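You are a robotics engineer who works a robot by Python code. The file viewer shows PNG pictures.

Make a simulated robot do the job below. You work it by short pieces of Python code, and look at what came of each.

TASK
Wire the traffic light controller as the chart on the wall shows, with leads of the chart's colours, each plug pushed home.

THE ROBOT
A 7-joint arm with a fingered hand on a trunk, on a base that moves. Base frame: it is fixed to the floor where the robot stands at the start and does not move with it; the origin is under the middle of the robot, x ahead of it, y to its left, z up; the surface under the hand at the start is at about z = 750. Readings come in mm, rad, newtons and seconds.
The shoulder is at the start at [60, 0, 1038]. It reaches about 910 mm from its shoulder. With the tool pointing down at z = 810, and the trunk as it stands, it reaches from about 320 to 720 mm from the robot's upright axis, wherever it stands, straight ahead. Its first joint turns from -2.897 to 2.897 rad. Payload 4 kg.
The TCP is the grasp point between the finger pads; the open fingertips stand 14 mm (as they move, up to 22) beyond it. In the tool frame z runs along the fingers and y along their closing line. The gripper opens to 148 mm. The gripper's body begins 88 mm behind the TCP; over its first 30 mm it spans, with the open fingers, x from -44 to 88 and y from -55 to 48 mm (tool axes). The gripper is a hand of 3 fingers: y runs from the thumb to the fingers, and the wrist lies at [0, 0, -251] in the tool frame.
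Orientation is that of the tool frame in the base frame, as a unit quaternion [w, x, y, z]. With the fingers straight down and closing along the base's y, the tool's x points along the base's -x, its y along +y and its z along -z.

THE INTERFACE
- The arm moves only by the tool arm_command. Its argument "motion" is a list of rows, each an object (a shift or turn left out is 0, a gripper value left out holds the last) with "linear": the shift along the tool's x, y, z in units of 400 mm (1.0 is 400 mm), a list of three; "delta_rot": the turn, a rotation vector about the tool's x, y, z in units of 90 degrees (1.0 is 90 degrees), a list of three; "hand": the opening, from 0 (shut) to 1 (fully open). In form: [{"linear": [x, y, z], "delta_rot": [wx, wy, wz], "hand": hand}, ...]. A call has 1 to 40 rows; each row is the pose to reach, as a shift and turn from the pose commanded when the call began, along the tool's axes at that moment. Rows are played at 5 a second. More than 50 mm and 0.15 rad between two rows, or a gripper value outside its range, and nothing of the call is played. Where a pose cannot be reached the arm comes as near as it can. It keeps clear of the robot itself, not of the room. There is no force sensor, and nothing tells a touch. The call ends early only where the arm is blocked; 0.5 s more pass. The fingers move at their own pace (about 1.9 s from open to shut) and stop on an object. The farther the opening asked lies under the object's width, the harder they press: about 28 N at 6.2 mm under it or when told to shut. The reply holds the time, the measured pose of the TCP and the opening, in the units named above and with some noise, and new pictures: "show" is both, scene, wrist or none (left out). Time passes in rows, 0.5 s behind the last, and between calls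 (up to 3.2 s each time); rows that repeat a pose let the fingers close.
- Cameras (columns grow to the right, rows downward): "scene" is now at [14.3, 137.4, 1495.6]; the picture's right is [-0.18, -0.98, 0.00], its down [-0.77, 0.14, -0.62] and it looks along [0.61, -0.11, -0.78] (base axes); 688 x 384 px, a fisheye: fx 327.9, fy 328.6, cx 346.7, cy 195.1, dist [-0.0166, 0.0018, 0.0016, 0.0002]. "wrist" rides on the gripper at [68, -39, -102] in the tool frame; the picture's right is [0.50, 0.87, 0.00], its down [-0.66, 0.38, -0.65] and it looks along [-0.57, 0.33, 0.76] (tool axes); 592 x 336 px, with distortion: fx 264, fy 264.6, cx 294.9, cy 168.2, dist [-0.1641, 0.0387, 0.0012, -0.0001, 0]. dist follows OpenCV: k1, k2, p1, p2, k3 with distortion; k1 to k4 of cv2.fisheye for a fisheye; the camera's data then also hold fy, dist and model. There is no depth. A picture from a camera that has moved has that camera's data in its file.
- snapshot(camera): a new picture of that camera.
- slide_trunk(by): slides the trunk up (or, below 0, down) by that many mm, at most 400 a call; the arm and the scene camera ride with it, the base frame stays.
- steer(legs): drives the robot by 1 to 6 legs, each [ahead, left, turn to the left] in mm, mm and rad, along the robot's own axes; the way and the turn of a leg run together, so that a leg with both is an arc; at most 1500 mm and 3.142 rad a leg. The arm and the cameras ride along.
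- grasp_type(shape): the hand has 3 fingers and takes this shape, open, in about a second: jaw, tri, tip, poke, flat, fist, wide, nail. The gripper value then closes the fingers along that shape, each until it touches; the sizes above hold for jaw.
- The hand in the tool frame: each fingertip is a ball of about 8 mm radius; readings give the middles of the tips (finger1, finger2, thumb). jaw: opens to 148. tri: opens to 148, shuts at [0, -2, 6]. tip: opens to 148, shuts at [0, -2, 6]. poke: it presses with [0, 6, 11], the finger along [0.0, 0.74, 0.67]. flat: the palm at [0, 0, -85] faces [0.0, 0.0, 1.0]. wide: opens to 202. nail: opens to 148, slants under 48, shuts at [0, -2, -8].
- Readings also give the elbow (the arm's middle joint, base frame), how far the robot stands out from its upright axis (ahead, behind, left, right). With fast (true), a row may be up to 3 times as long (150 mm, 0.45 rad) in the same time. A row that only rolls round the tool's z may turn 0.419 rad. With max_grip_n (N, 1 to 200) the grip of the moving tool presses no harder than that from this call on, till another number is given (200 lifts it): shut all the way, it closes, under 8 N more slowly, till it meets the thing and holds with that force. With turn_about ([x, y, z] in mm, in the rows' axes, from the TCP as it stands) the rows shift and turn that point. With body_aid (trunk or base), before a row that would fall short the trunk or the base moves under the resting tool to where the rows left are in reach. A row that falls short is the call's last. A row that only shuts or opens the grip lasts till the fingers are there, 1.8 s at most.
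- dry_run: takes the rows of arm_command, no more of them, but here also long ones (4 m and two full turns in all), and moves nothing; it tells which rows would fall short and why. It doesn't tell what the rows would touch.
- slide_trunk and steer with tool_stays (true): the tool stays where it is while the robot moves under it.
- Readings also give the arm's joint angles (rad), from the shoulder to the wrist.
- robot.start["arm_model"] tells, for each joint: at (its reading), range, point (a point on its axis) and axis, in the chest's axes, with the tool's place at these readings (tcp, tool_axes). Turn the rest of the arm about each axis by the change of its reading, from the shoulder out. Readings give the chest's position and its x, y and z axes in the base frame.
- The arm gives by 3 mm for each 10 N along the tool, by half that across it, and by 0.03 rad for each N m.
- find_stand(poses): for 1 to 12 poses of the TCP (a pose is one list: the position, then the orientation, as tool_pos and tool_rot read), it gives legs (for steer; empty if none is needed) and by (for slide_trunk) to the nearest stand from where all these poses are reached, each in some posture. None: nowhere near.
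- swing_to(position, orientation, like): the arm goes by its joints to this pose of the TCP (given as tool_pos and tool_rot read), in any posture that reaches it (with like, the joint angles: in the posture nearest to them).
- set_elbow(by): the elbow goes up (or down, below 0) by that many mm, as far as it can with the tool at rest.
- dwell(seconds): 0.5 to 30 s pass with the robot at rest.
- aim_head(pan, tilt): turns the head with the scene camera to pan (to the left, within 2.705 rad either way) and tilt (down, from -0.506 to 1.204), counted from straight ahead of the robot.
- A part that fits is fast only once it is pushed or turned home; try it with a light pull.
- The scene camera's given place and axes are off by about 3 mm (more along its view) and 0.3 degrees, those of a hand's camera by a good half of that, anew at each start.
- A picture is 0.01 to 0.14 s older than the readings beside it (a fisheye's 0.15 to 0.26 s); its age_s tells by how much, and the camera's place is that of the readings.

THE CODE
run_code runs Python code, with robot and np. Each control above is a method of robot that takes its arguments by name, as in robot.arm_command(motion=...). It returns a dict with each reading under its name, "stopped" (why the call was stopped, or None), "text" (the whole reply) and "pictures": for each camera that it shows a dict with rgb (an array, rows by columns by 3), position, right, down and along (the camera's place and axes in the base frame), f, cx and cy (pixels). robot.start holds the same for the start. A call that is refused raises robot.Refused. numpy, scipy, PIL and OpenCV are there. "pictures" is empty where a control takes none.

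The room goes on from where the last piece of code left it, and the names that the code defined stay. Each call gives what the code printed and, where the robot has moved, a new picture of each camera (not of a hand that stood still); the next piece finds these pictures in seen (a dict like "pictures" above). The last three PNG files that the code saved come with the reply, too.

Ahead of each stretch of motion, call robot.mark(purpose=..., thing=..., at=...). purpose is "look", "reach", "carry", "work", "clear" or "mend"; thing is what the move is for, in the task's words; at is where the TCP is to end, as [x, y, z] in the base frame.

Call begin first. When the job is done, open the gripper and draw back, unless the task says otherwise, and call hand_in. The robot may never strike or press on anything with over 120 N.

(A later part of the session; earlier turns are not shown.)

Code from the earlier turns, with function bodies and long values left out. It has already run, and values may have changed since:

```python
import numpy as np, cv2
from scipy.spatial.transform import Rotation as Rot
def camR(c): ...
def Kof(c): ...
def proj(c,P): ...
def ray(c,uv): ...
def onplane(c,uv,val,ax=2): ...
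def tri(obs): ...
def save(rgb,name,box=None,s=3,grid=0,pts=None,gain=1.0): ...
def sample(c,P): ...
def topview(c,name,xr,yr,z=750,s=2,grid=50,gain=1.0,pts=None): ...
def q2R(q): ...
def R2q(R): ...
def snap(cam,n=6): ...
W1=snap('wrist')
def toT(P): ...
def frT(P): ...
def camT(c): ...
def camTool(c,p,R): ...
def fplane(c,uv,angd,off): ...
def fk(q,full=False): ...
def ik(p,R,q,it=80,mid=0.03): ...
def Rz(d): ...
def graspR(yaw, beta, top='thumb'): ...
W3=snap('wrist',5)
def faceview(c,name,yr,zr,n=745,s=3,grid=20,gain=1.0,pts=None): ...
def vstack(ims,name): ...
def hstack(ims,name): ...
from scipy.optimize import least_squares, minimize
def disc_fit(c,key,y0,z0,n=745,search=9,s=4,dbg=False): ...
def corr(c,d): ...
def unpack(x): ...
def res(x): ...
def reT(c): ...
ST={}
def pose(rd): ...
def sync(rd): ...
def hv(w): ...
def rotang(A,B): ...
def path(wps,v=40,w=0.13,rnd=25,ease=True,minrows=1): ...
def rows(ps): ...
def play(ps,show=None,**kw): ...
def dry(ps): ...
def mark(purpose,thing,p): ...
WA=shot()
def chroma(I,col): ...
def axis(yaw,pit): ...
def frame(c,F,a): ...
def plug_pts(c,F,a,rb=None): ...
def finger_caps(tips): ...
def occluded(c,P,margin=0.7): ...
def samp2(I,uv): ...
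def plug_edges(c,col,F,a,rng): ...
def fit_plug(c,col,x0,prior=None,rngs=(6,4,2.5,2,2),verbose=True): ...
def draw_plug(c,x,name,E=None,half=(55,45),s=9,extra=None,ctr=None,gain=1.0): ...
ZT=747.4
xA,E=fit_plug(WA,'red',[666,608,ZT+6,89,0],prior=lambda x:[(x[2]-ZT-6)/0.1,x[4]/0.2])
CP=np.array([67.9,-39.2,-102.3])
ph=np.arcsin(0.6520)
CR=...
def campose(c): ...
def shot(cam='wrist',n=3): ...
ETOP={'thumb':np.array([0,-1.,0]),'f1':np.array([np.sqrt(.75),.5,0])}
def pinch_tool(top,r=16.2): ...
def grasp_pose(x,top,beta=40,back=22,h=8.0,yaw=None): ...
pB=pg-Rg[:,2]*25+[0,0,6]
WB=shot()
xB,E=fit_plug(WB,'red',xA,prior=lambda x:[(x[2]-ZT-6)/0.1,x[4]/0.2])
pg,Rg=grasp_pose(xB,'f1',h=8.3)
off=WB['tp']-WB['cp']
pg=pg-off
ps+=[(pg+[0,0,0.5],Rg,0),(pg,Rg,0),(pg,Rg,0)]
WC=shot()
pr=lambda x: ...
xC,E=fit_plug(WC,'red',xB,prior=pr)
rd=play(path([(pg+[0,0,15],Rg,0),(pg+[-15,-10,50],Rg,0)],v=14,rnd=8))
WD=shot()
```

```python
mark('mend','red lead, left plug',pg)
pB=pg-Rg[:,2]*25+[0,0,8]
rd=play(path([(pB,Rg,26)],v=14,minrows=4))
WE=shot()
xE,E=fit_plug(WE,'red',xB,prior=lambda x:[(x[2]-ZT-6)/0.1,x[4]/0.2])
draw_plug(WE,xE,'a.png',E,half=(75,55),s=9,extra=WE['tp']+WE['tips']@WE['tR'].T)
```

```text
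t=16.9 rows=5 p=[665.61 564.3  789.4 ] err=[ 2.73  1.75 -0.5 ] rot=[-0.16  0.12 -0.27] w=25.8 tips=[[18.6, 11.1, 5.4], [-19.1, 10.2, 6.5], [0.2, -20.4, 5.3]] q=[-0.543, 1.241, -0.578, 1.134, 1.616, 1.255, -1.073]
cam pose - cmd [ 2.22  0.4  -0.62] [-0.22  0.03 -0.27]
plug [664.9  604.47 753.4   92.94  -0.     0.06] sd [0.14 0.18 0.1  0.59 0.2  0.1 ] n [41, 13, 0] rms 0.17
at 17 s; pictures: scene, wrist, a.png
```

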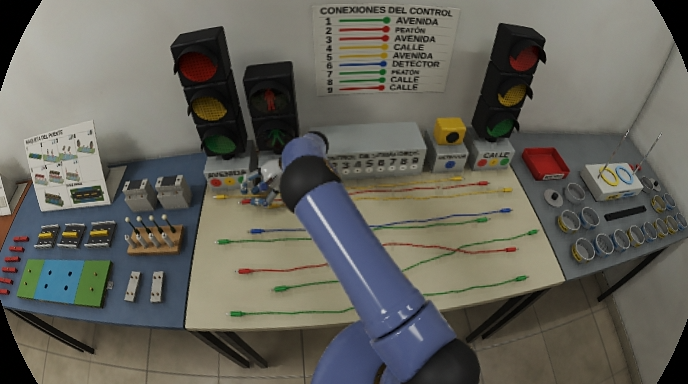

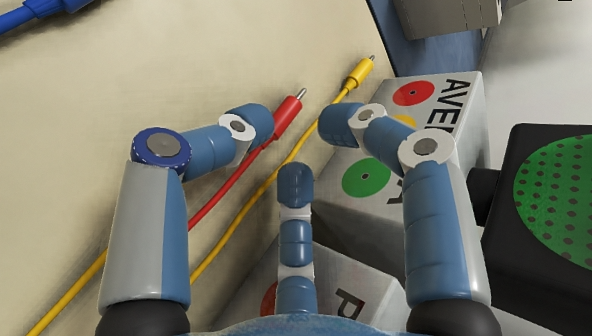

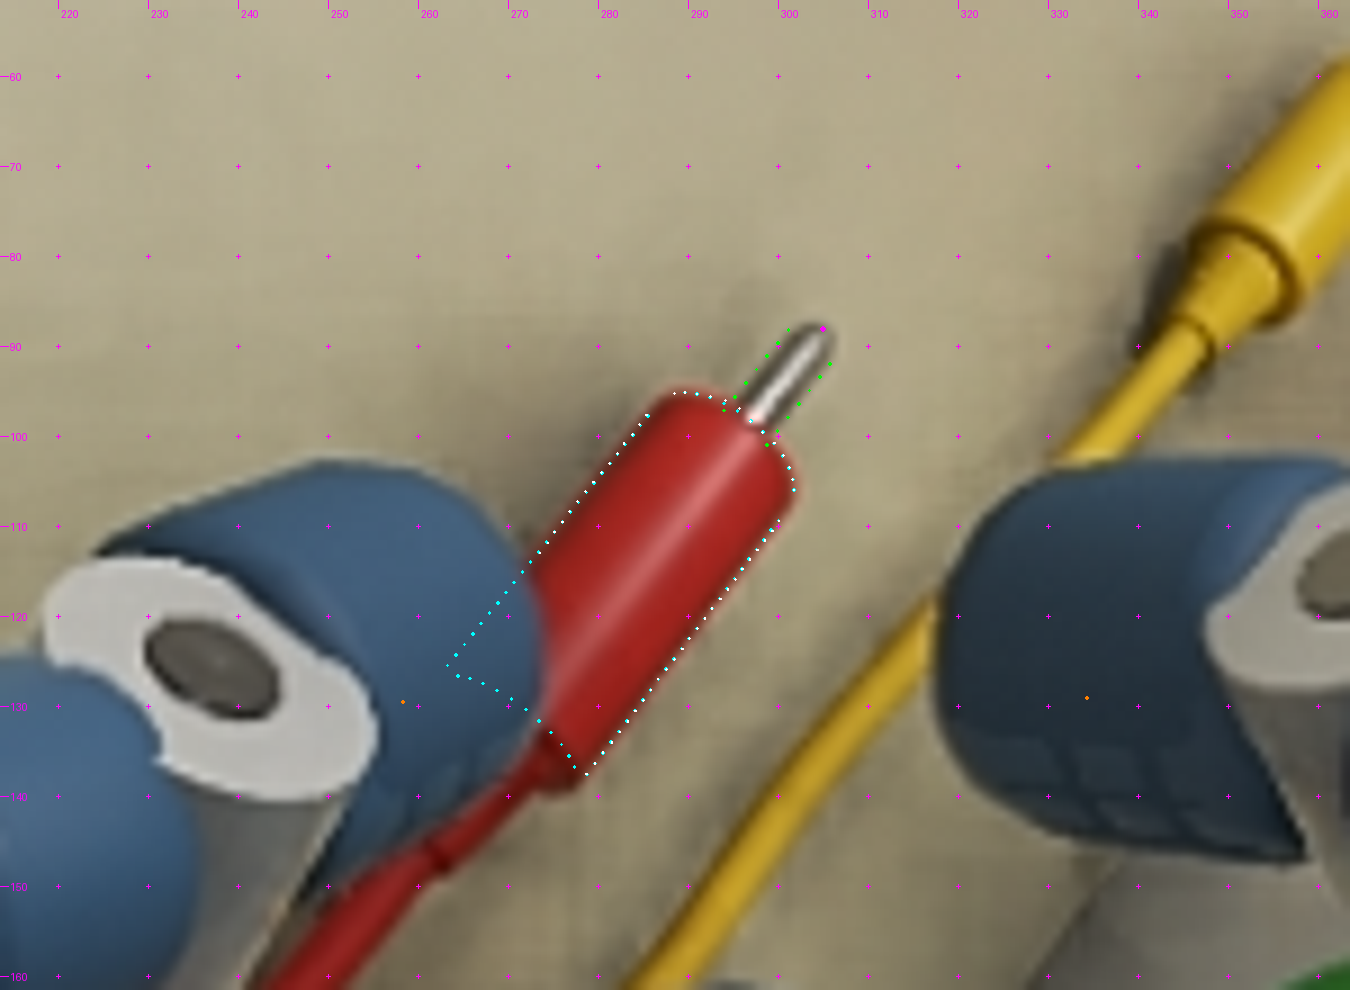

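```python
pg2,Rg=grasp_pose(xE,'f1',h=8.3,back=21.5,yaw=92)
off=np.array([2.3,0.3,0]); pg2=pg2-off; pg2[2]=766.5; print(pg2)
rd=play(path([(pg2,Rg,23)],v=12))
WF=shot()
xF,E=fit_plug(WF,'red',xE,prior=lambda x:[(x[2]-ZT-6)/0.1,x[4]/0.2])
draw_plug(WF,xF,'a.png',E,half=(75,55),s=9,extra=WF['tp']+WF['tips']@WF['tR'].T)
print(WF['tp']+WF['tips']@WF['tR'].T)
```

```text
[663.68 583.31 766.5 ]
t=18.4 rows=5 p=[665.33 582.2  768.7 ] err=[ 1.65 -1.12  2.2 ] rot=[-0.45 -0.28  0.07] w=23.4 tips=[[15.6, 10.0, 6.3], [-16.1, 9.9, 6.4], [-0.2, -17.2, 5.0]] q=[-0.538, 1.318, -0.559, 1.019, 1.606, 1.239, -1.045]
cam pose - cmd [ 2.26 -2.11  1.54] [-0.45 -0.32 -0.04]
plug [664.43 602.99 753.4   92.45  -0.     0.05] sd [0.14 0.17 0.1  0.68 0.2  0.13] n [30, 13, 0] rms 0.22
[[666.17 598.03 778.04]
 [682.65 580.81 757.14]
 [651.27 578.81 758.05]]
at 18 s; pictures: scene, wrist, a.png
```

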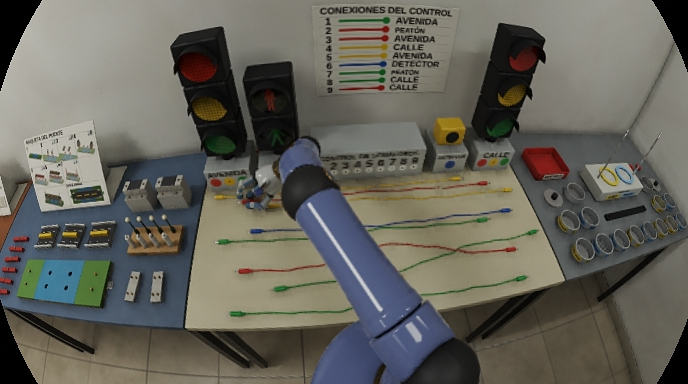

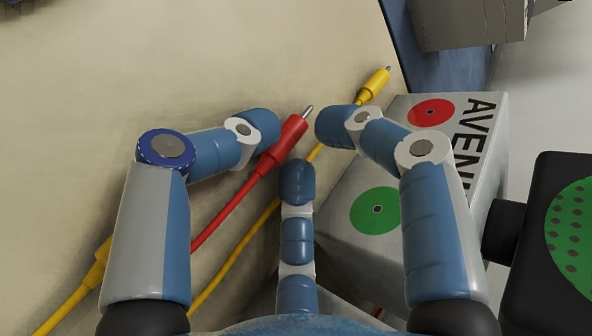

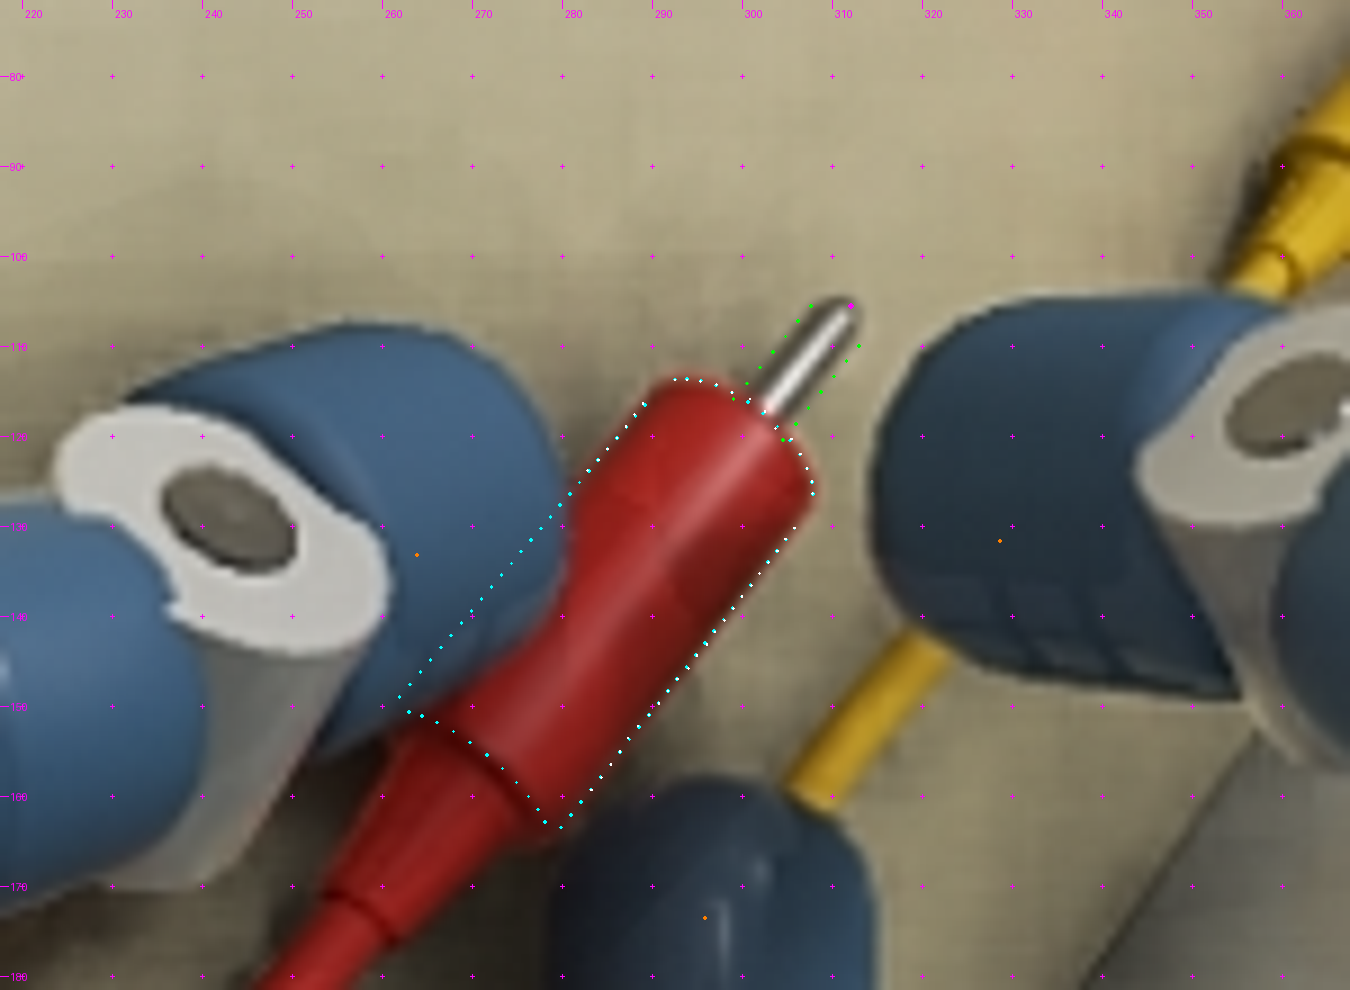

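```python
p1=pg2+[0,0,-0.5]
rd=play([(p1,Rg,11),(p1,Rg,11),(p1,Rg,11)])
WG=shot()
mark('carry','red lead, left plug',pg2+[-15,-10,50])
rd=play(path([(pg2+[0,0,15],Rg,11),(pg2+[-15,-10,50],Rg,11)],v=14,rnd=8))
WH=shot()
save(WG['rgb'],'a.png',(220,75,375,190),9,grid=10,gain=1.3)
save(WH['rgb'],'b.png',(220,75,375,190),9,grid=10,gain=1.3)
```

```text
t=19.8 rows=3 p=[664.57 584.58 768.9 ] err=[0.89 1.26 2.9 ] rot=[-0.19 -0.29  0.16] w=10.9 tips=[[4.5, 0.9, 1.3], [-4.1, 8.9, 4.1], [-0.5, -9.4, 3.7]] q=[-0.536, 1.318, -0.555, 1.019, 1.607, 1.237, -1.051]
cam pose - cmd [1.46 0.46 1.8 ] [-0.2  -0.33  0.03]
t=21.5 rows=6 p=[649.83 574.81 817.9 ] err=[1.15 1.5  1.4 ] rot=[-0.17  0.18  0.02] w=9.9 tips=[[10.4, 5.6, 6.1], [-11.2, 6.2, 5.4], [0.0, -13.0, 5.5]] q=[-0.579, 1.176, -0.59, 1.183, 1.585, 1.278, -1.065]
cam pose - cmd [ 2.02  0.48 -0.21] [-0.29  0.12 -0.13]
at 21 s; pictures: scene, wrist, a.png, b.png
```

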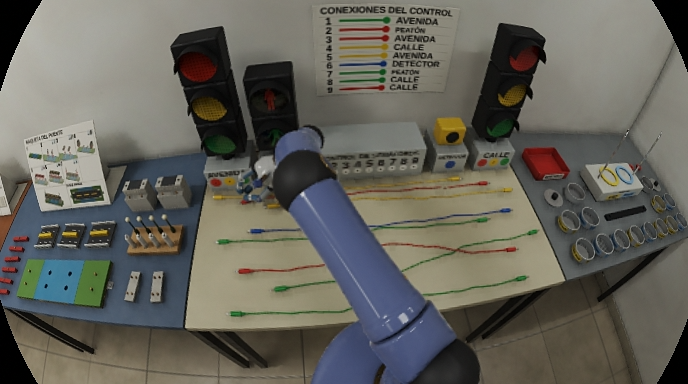

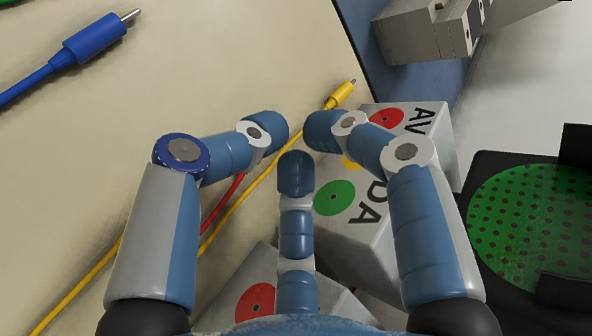

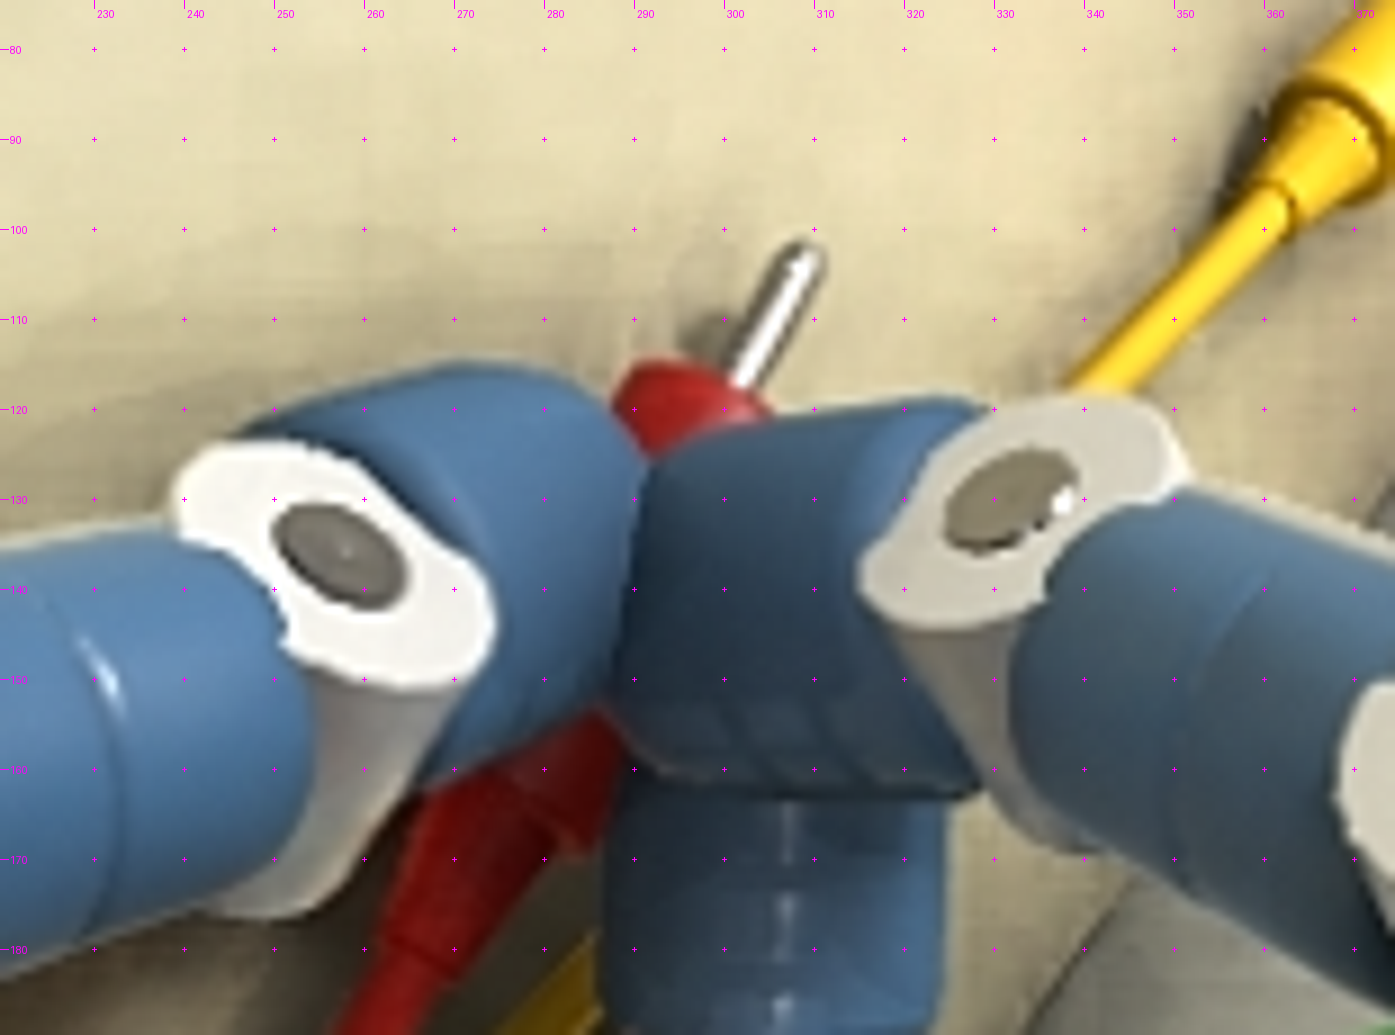

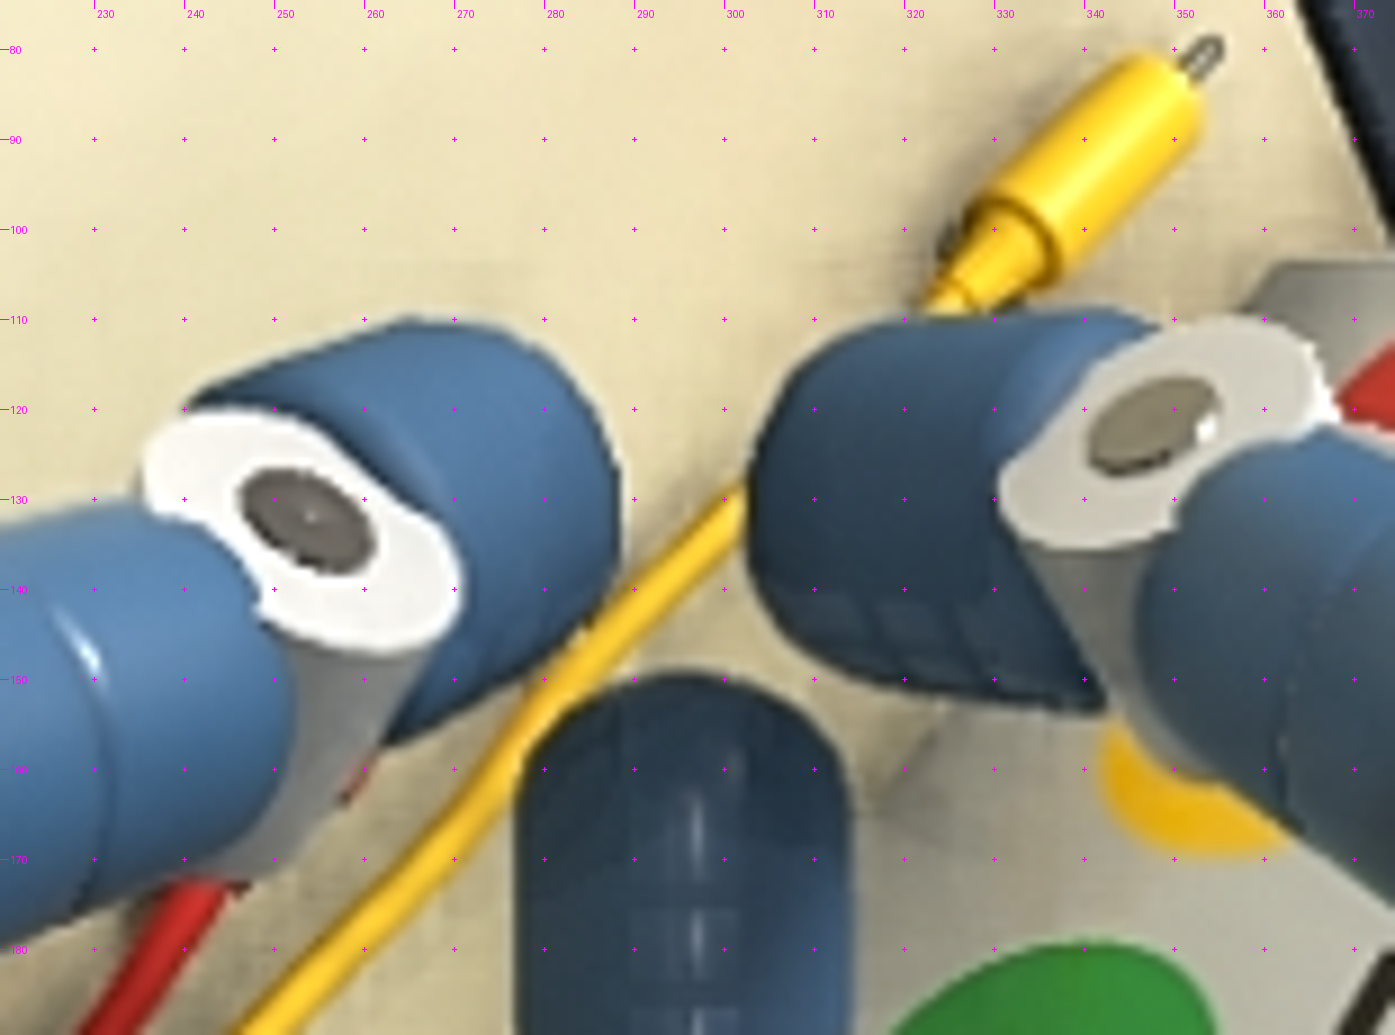

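```python
mark('mend','red lead, left plug',pg2)
pB=pg2-Rg[:,2]*22+[0,0,5]
rd=play(path([(pB,Rg,26)],v=14,minrows=4))
WE=shot()
xE,E=fit_plug(WE,'red',xF,prior=lambda x:[(x[2]-ZT-6)/0.1,x[4]/0.2],rngs=(10,8,6,4,2,2))
draw_plug(WE,xE,'a.png',E,half=(75,55),s=9,extra=WE['tp']+WE['tips']@WE['tR'].T)
topview(WE,'b.png',(620,730),(520,720),z=751,s=7,grid=10)
```

```text
t=22.8 rows=5 p=[664.59 566.8  786.2 ] err=[0.31 0.33 0.56] rot=[-0.17  0.18  0.02] w=25.6 tips=[[18.3, 9.9, 6.0], [-17.8, 9.5, 5.9], [-0.5, -21.0, 6.9]] q=[-0.525, 1.269, -0.565, 1.073, 1.588, 1.271, -1.061]
cam pose - cmd [ 1.74 -1.03 -0.08] [-0.38  0.08 -0.09]
plug [663.8  604.04 753.4  101.06   0.01   0.11] sd [0.14 0.14 0.1  0.6  0.2  0.09] n [40, 13, 4] rms 0.19
at 23 s; pictures: scene, wrist, a.png, b.png
```

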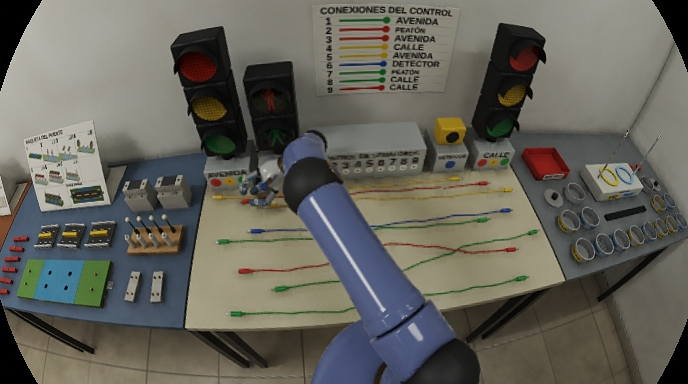

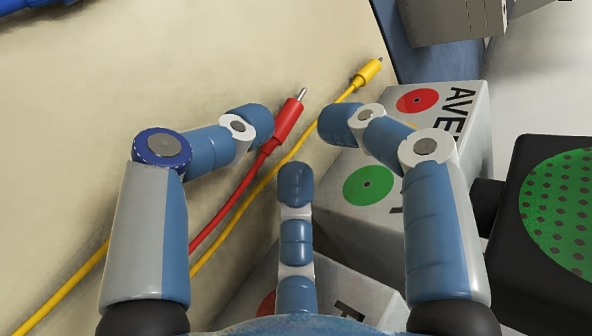

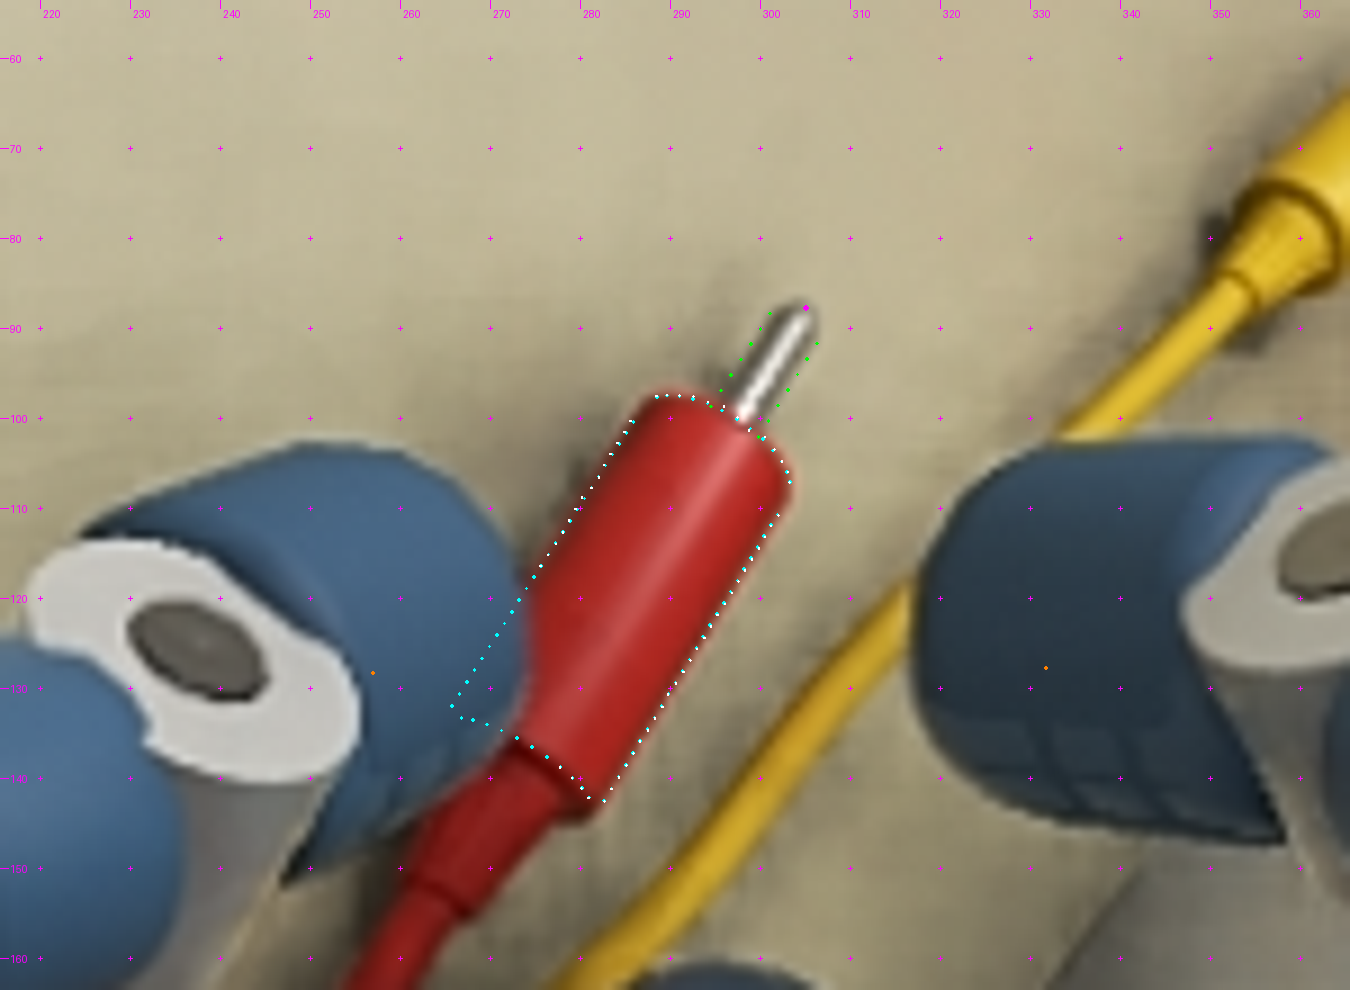

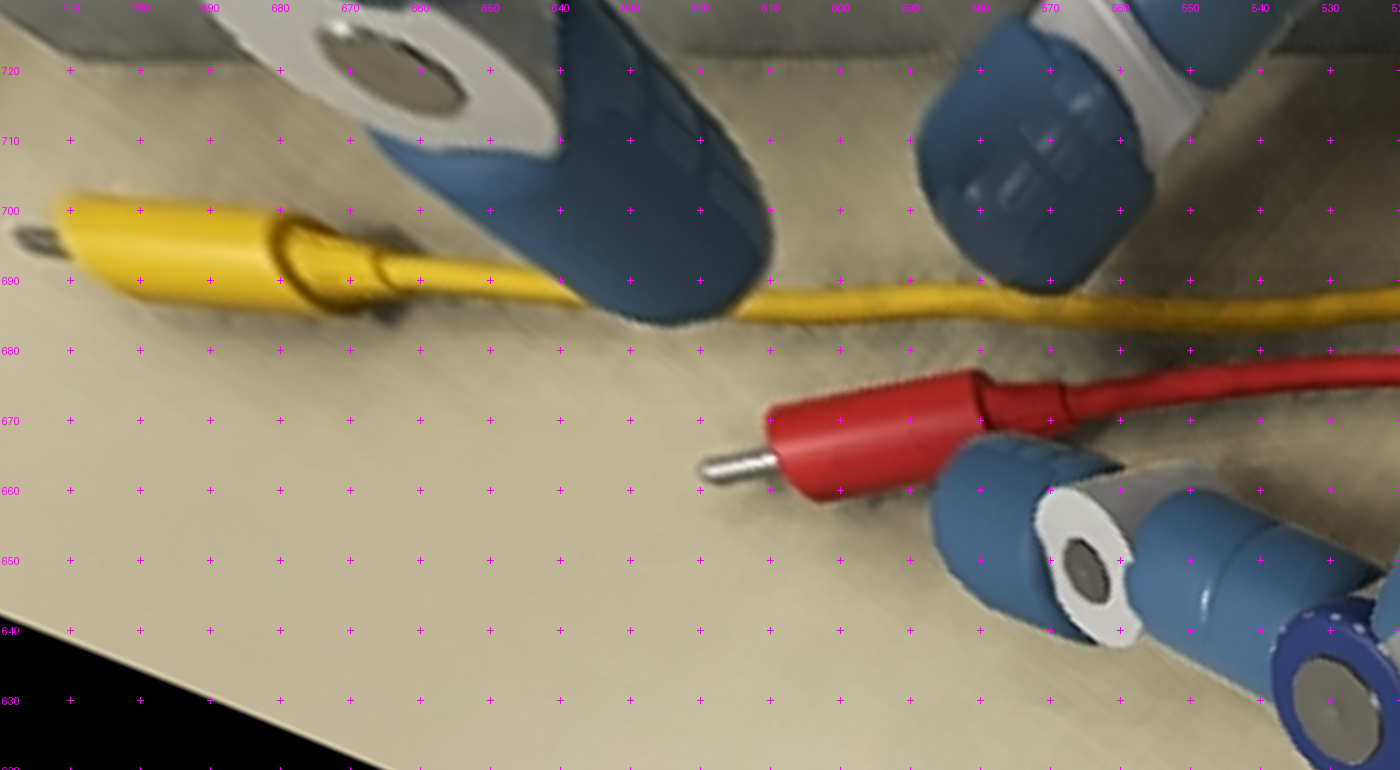

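```python
def toolcam(c,d):
    e=dict(c); e['position']=CP.copy(); e['right'],e['down'],e['along']=CR
    return corr(e,d)
def tip_contour(ct,angd,r,abc,z=6.0):
    a=np.radians(angd); U=np.array([[np.cos(a),np.sin(a),0],[-np.sin(a),np.cos(a),0],[0,0,1]]).T
    C=U[:,0]*r+[0,0,z]; M=U*np.asarray(abc); o=np.linalg.solve(M,ct['position']-C); D=np.linalg.norm(o); v=o/D
    e1=np.array([0,0,1.])-v*v[2]; e1/=np.linalg.norm(e1); e2=np.cross(v,e1)
    th=np.radians(np.arange(-80,81,8)); S=v/D+np.sqrt(1-1/D**2)*(np.cos(th)[:,None]*e1+np.sin(th)[:,None]*e2)
    return C+S@M.T
views=[(WH,12.6),(WA,21.5),(WE,20.7),(W1,82.1),(W3,82.1)]
def edges_tip(c,ct,P,rng):
    uv=proj(ct,P); tg=np.gradient(uv,axis=0); nr=np.stack([tg[:,1],-tg[:,0]],1); nr/=np.linalg.norm(nr,axis=1)[:,None]
    nr*=np.sign(((uv-uv.mean(0))*nr).sum(1))[:,None]
    ts=np.arange(-rng-1,rng+1.01,.25); I=samp2(np.asarray(c['rgb'],np.float32),uv[:,None]+nr[:,None]*ts[None,:,None])
    g=I[:,4:,0]-I[:,:-4,0]; k=g.argmax(1); ok=g.max(1)>25
    return uv+nr*ts[k+2][:,None],nr,ok
x=np.r_[np.zeros(6),8,9.5,8,8,9.5,8]
for rng in (7,4,3):
    D=[]
    for c,r_ in views:
        ct=toolcam(c,x[:6])
        for j,an in enumerate((30,150,-90)):
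            D.append((c,r_,j,an)+edges_tip(c,ct,tip_contour(ct,an,r_,x[9:12] if j==2 else x[6:9]),rng))
    def f(x):
        r=[]
        for c,r_,j,an,E,nr,ok in D:
            ct=toolcam(c,x[:6]); e=((proj(ct,tip_contour(ct,an,r_,x[9:12] if j==2 else x[6:9]))-E)*nr).sum(1)[ok]/0.5
            r+=list(0.4*np.sign(e)*np.sqrt(2*(np.sqrt(1+e*e)-1)))
        return np.r_[r,x[:6]/[1.2,1.2,2,.15,.15,.15],(x[8]-8)/0.7,(x[11]-8)/0.7]
    o=least_squares(f,x); x=o.x
print(x,np.sqrt(np.diag(np.linalg.inv(o.jac.T@o.jac))),np.sqrt(np.mean(o.fun**2)))
ct=toolcam(WH,x[:6]); xt=x
save(WH['rgb'],'a.png',(220,85,375,190),9,pts=np.concatenate([proj(ct,tip_contour(ct,an,12.6,x[9:12] if j==2 else x[6:9])) for j,an in enumerate((30,150,-90))]))
print('tool-frame shift',x[:3]@CR,' world',Rg@(x[:3]@CR))
```

```text
[ 0.07  0.72  0.74 -0.12 -0.    0.11  7.77  9.71  8.04  9.1  10.15  8.06] [0.36 0.39 0.38 0.12 0.13 0.1  0.28 0.2  0.59 0.23 0.33 0.65] 0.6657791880689965
tool-frame shift [-0.86  0.58  0.09]  world [ 0.93 -0.19 -0.4 ]
at 23 s; pictures: a.png
```

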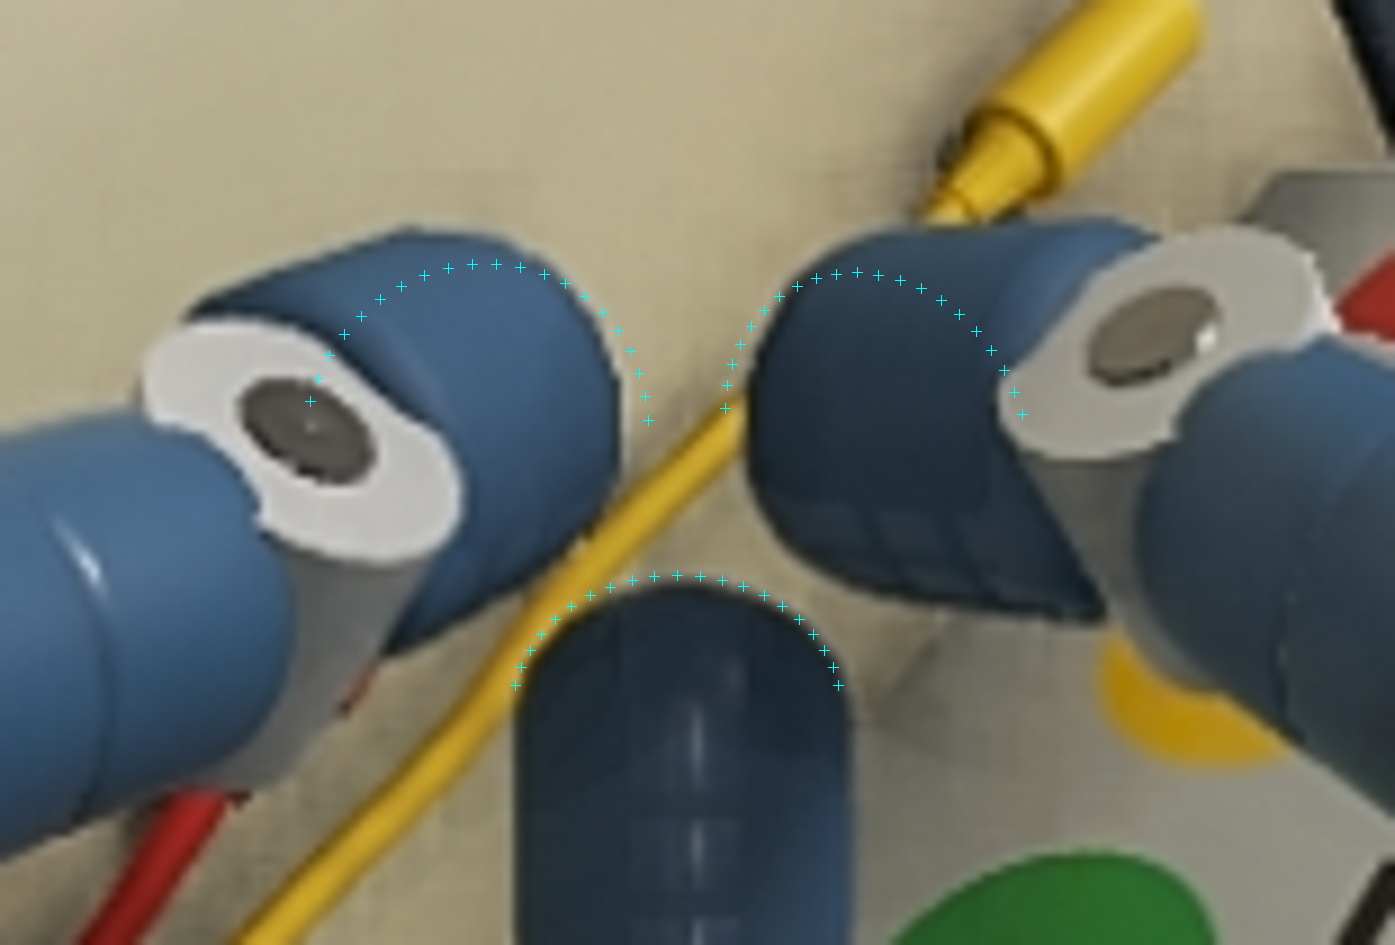

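```python
ZT=747.6
xb=np.array([556,571,ZT+6,88,0,0.])
xb,E=fit_plug(WH,'blue',xb,prior=lambda x:[(x[2]-ZT-6)/0.1,x[4]/0.2],rngs=(14,10,6,4,2,2))
draw_plug(WH,xb,'b.png',E,half=(70,45),s=7)
OFF=np.array([1.6,0.1,-0.1])
ST['p']=ST['p']+OFF
pg,Rg=grasp_pose(xb,'thumb',beta=45,h=10.5)
pB=pg-Rg[:,2]*22+[0,0,10]
ps=path([(ST['p']+[-30,-10,30],ST['R'],None),(pB,Rg,22)],w=0.14); dry(ps)
```

```text
plug [555.15 566.85 753.59  89.44  -0.03   0.18] sd [0.08 0.08 0.1  0.28 0.2  0.08] n [52, 13, 9] rms 0.33
19 rows; every row is in reach
fingertips at the last pose, as now bent (base frame): [[720.0, 300.0, 782.0], [686.0, 312.0, 782.0], [710.0, 327.0, 804.0]]
at 23 s; pictures: scene, wrist, b.png
```

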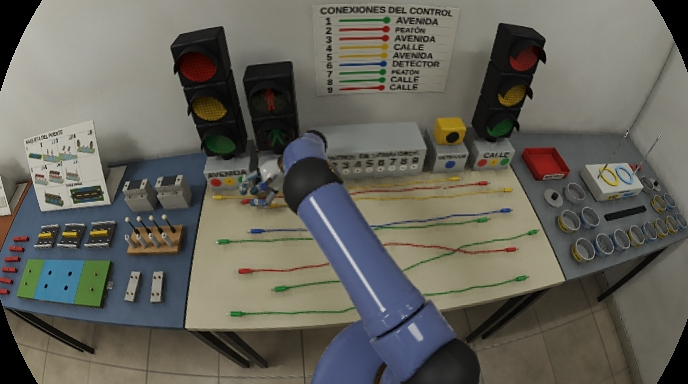

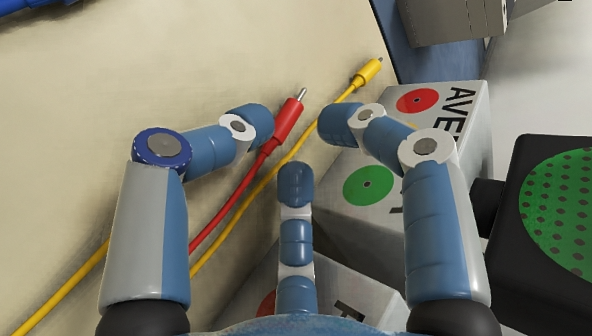

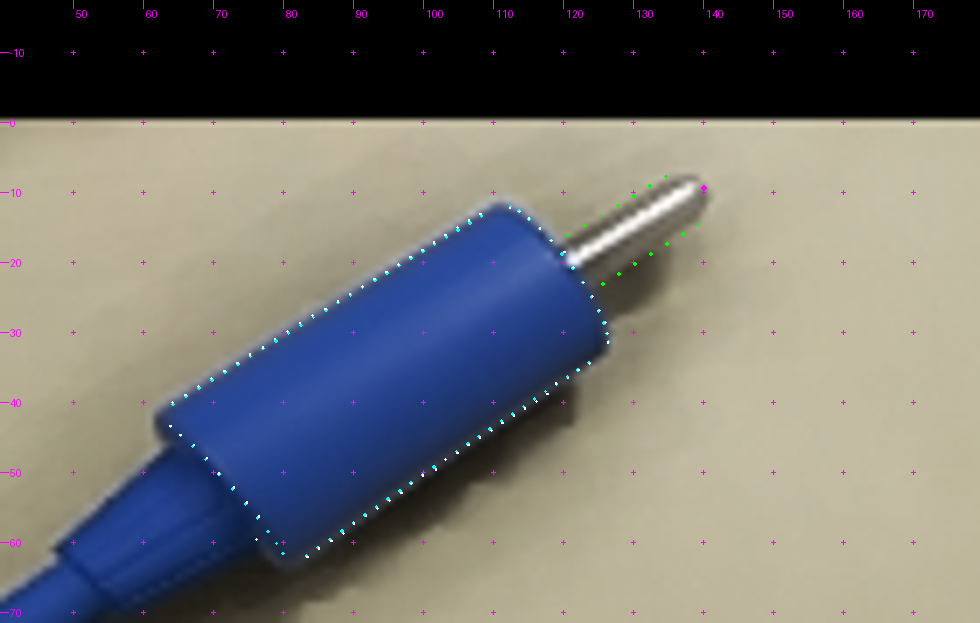

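```python
mark('reach','blue lead, left plug',pg)
rd=play(ps)
WI=shot()
xI,E=fit_plug(WI,'blue',xb,prior=lambda x:[(x[2]-ZT-6)/0.1,x[4]/0.2])
draw_plug(WI,xI,'a.png',E,half=(75,55),s=9,extra=WI['tp']+WI['tips']@WI['tR'].T)
print(tri([(WH,proj(WH,xb[:3])[0]),(WI,proj(WI,xI[:3])[0])]))
```

```text
t=26.8 rows=19 p=[555.44 531.29 794.5 ] err=[0.64 0.51 0.87] rot=[-0.28 -0.2  -0.32] w=21.9 tips=[[15.9, 8.8, 6.1], [-16.8, 8.8, 6.0], [0.4, -18.6, 6.0]] q=[-0.7, 0.962, -0.578, 1.74, 1.625, 1.138, 0.73]
cam pose - cmd [-0.42 -0.96  1.27] [-0.21 -0.15 -0.11]
plug [553.56 566.63 753.6   88.91  -0.     0.05] sd [0.19 0.17 0.1  1.19 0.2  0.11] n [27, 13, 0] rms 0.16
(array([555.25, 565.54, 756.35]), [[-1.33, -0.2], [-0.19, -0.94]])
at 27 s; pictures: scene, wrist, a.png
```

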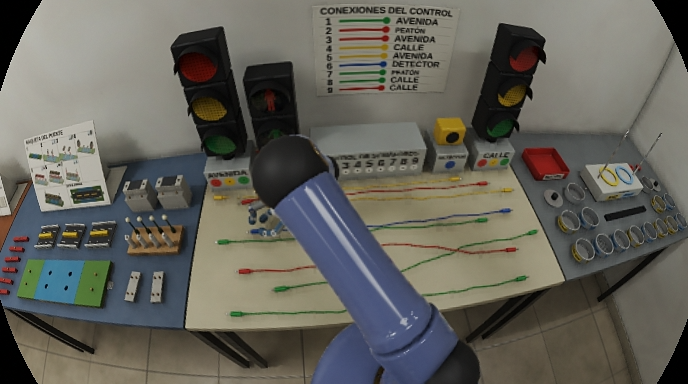

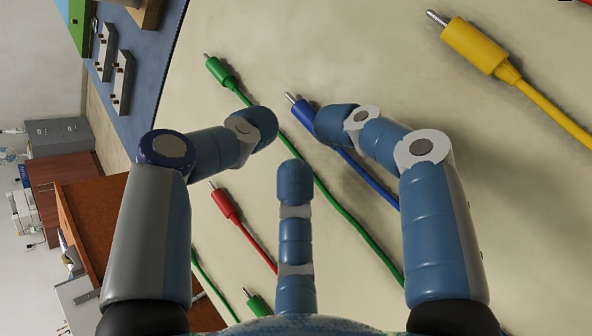

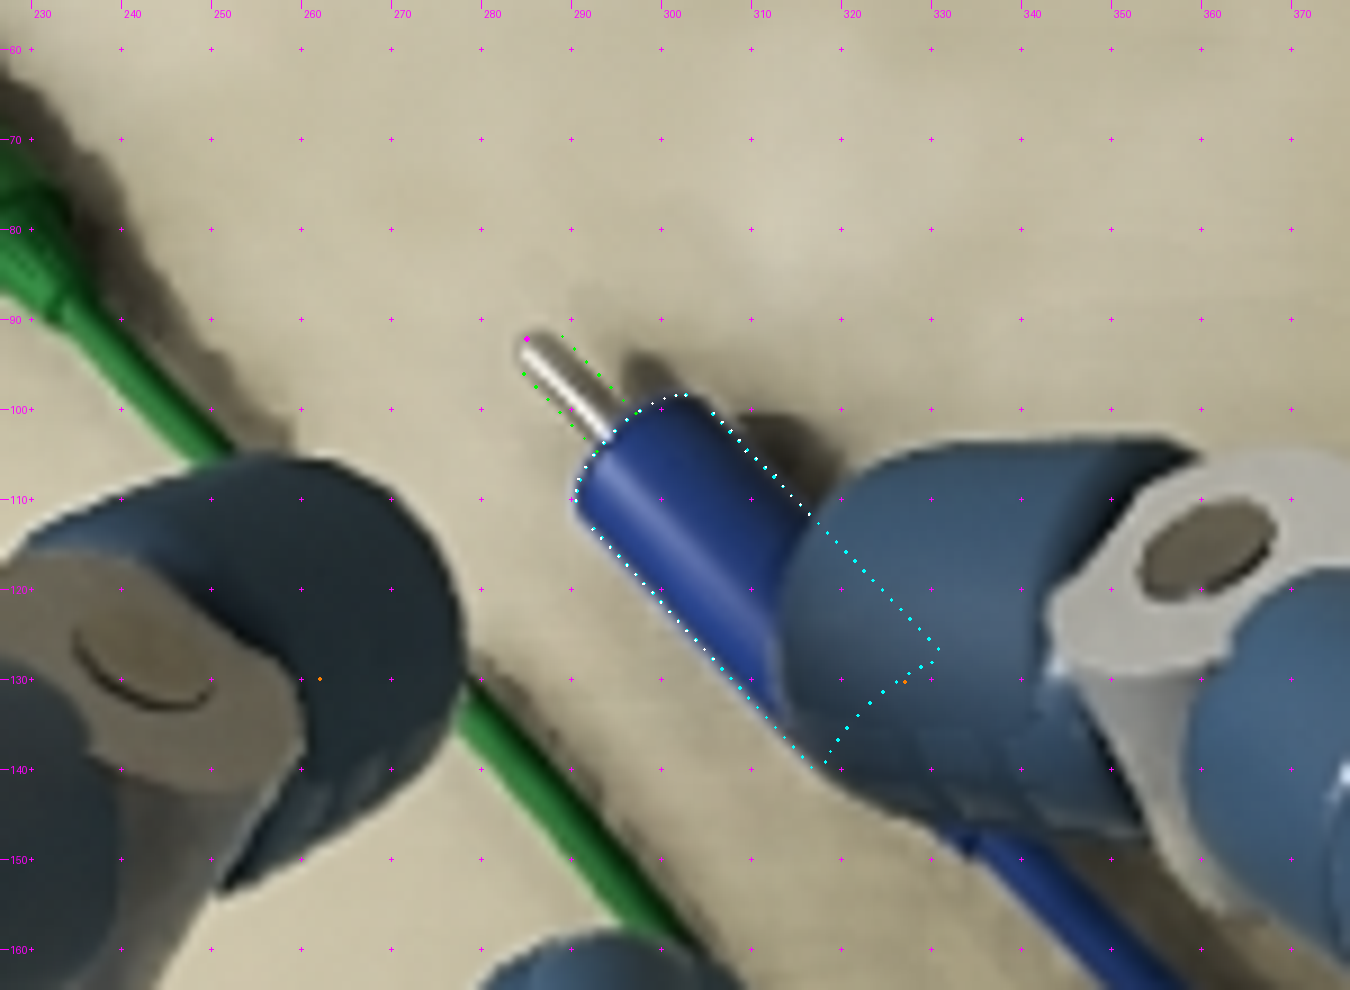

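```python
Rg=graspR(89.3,45,'thumb')
Pp=np.array([554.9,566.9,0])-axis(89.3,0)*22; Pp[2]=758.5
p_open=Pp-Rg@pinch_tool('thumb',19.0)
pg=Pp-Rg@pinch_tool('thumb',16.0); pg[2]-=2.7
print(p_open,pg)
pa=np.array([pg[0],pg[1],p_open[2]])
ps=path([(pa,Rg,22)],v=12)+[(pa,Rg,22),(pa,Rg,11)]
rd=play(ps,max_grip_n=7)
WJ=shot()
rd=play([(0.5*(pa+pg),Rg,11),(pg,Rg,11)])
WK=shot()
for c,nm in ((WJ,'a.png'),(WK,'b.png')):
    save(c['rgb'],nm,(220,75,375,190),9,grid=10,gain=1.3); print(c['tp']+c['tips']@c['tR'].T)
```

```text
[554.66 547.38 769.46] [554.65 546.32 765.7 ]
t=29.2 rows=7 p=[553.87 546.9  770.  ] err=[-0.77  0.58  0.54] rot=[-0.09  0.22  0.09] w=12.0 tips=[[10.4, 5.7, 4.9], [-10.6, 4.1, 3.8], [0.1, -9.9, 4.0]] q=[-0.71, 1.026, -0.559, 1.698, 1.67, 1.122, 0.726]
cam pose - cmd [-0.26 -0.05  0.38] [-0.19  0.21  0.14]
t=30.2 rows=2 p=[553.2  548.15 767.4 ] err=[-1.44  1.83  1.7 ] rot=[-0.09  0.22  0.09] w=11.5 tips=[[13.0, 6.5, 6.2], [-13.3, 5.0, 5.3], [-0.2, -13.1, 6.3]] q=[-0.707, 1.031, -0.555, 1.695, 1.674, 1.122, 0.721]
cam pose - cmd [-1.45 -0.25  0.87] [-0.14  0.28  0.15]
[[564.76 545.58 762.31]
 [543.77 546.14 764.29]
 [554.6  556.11 773.98]]
[[566.15 545.71 757.52]
 [539.86 546.39 759.35]
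 [553.15 559.8  771.34]]
at 30 s; pictures: scene, wrist, a.png, b.png
```

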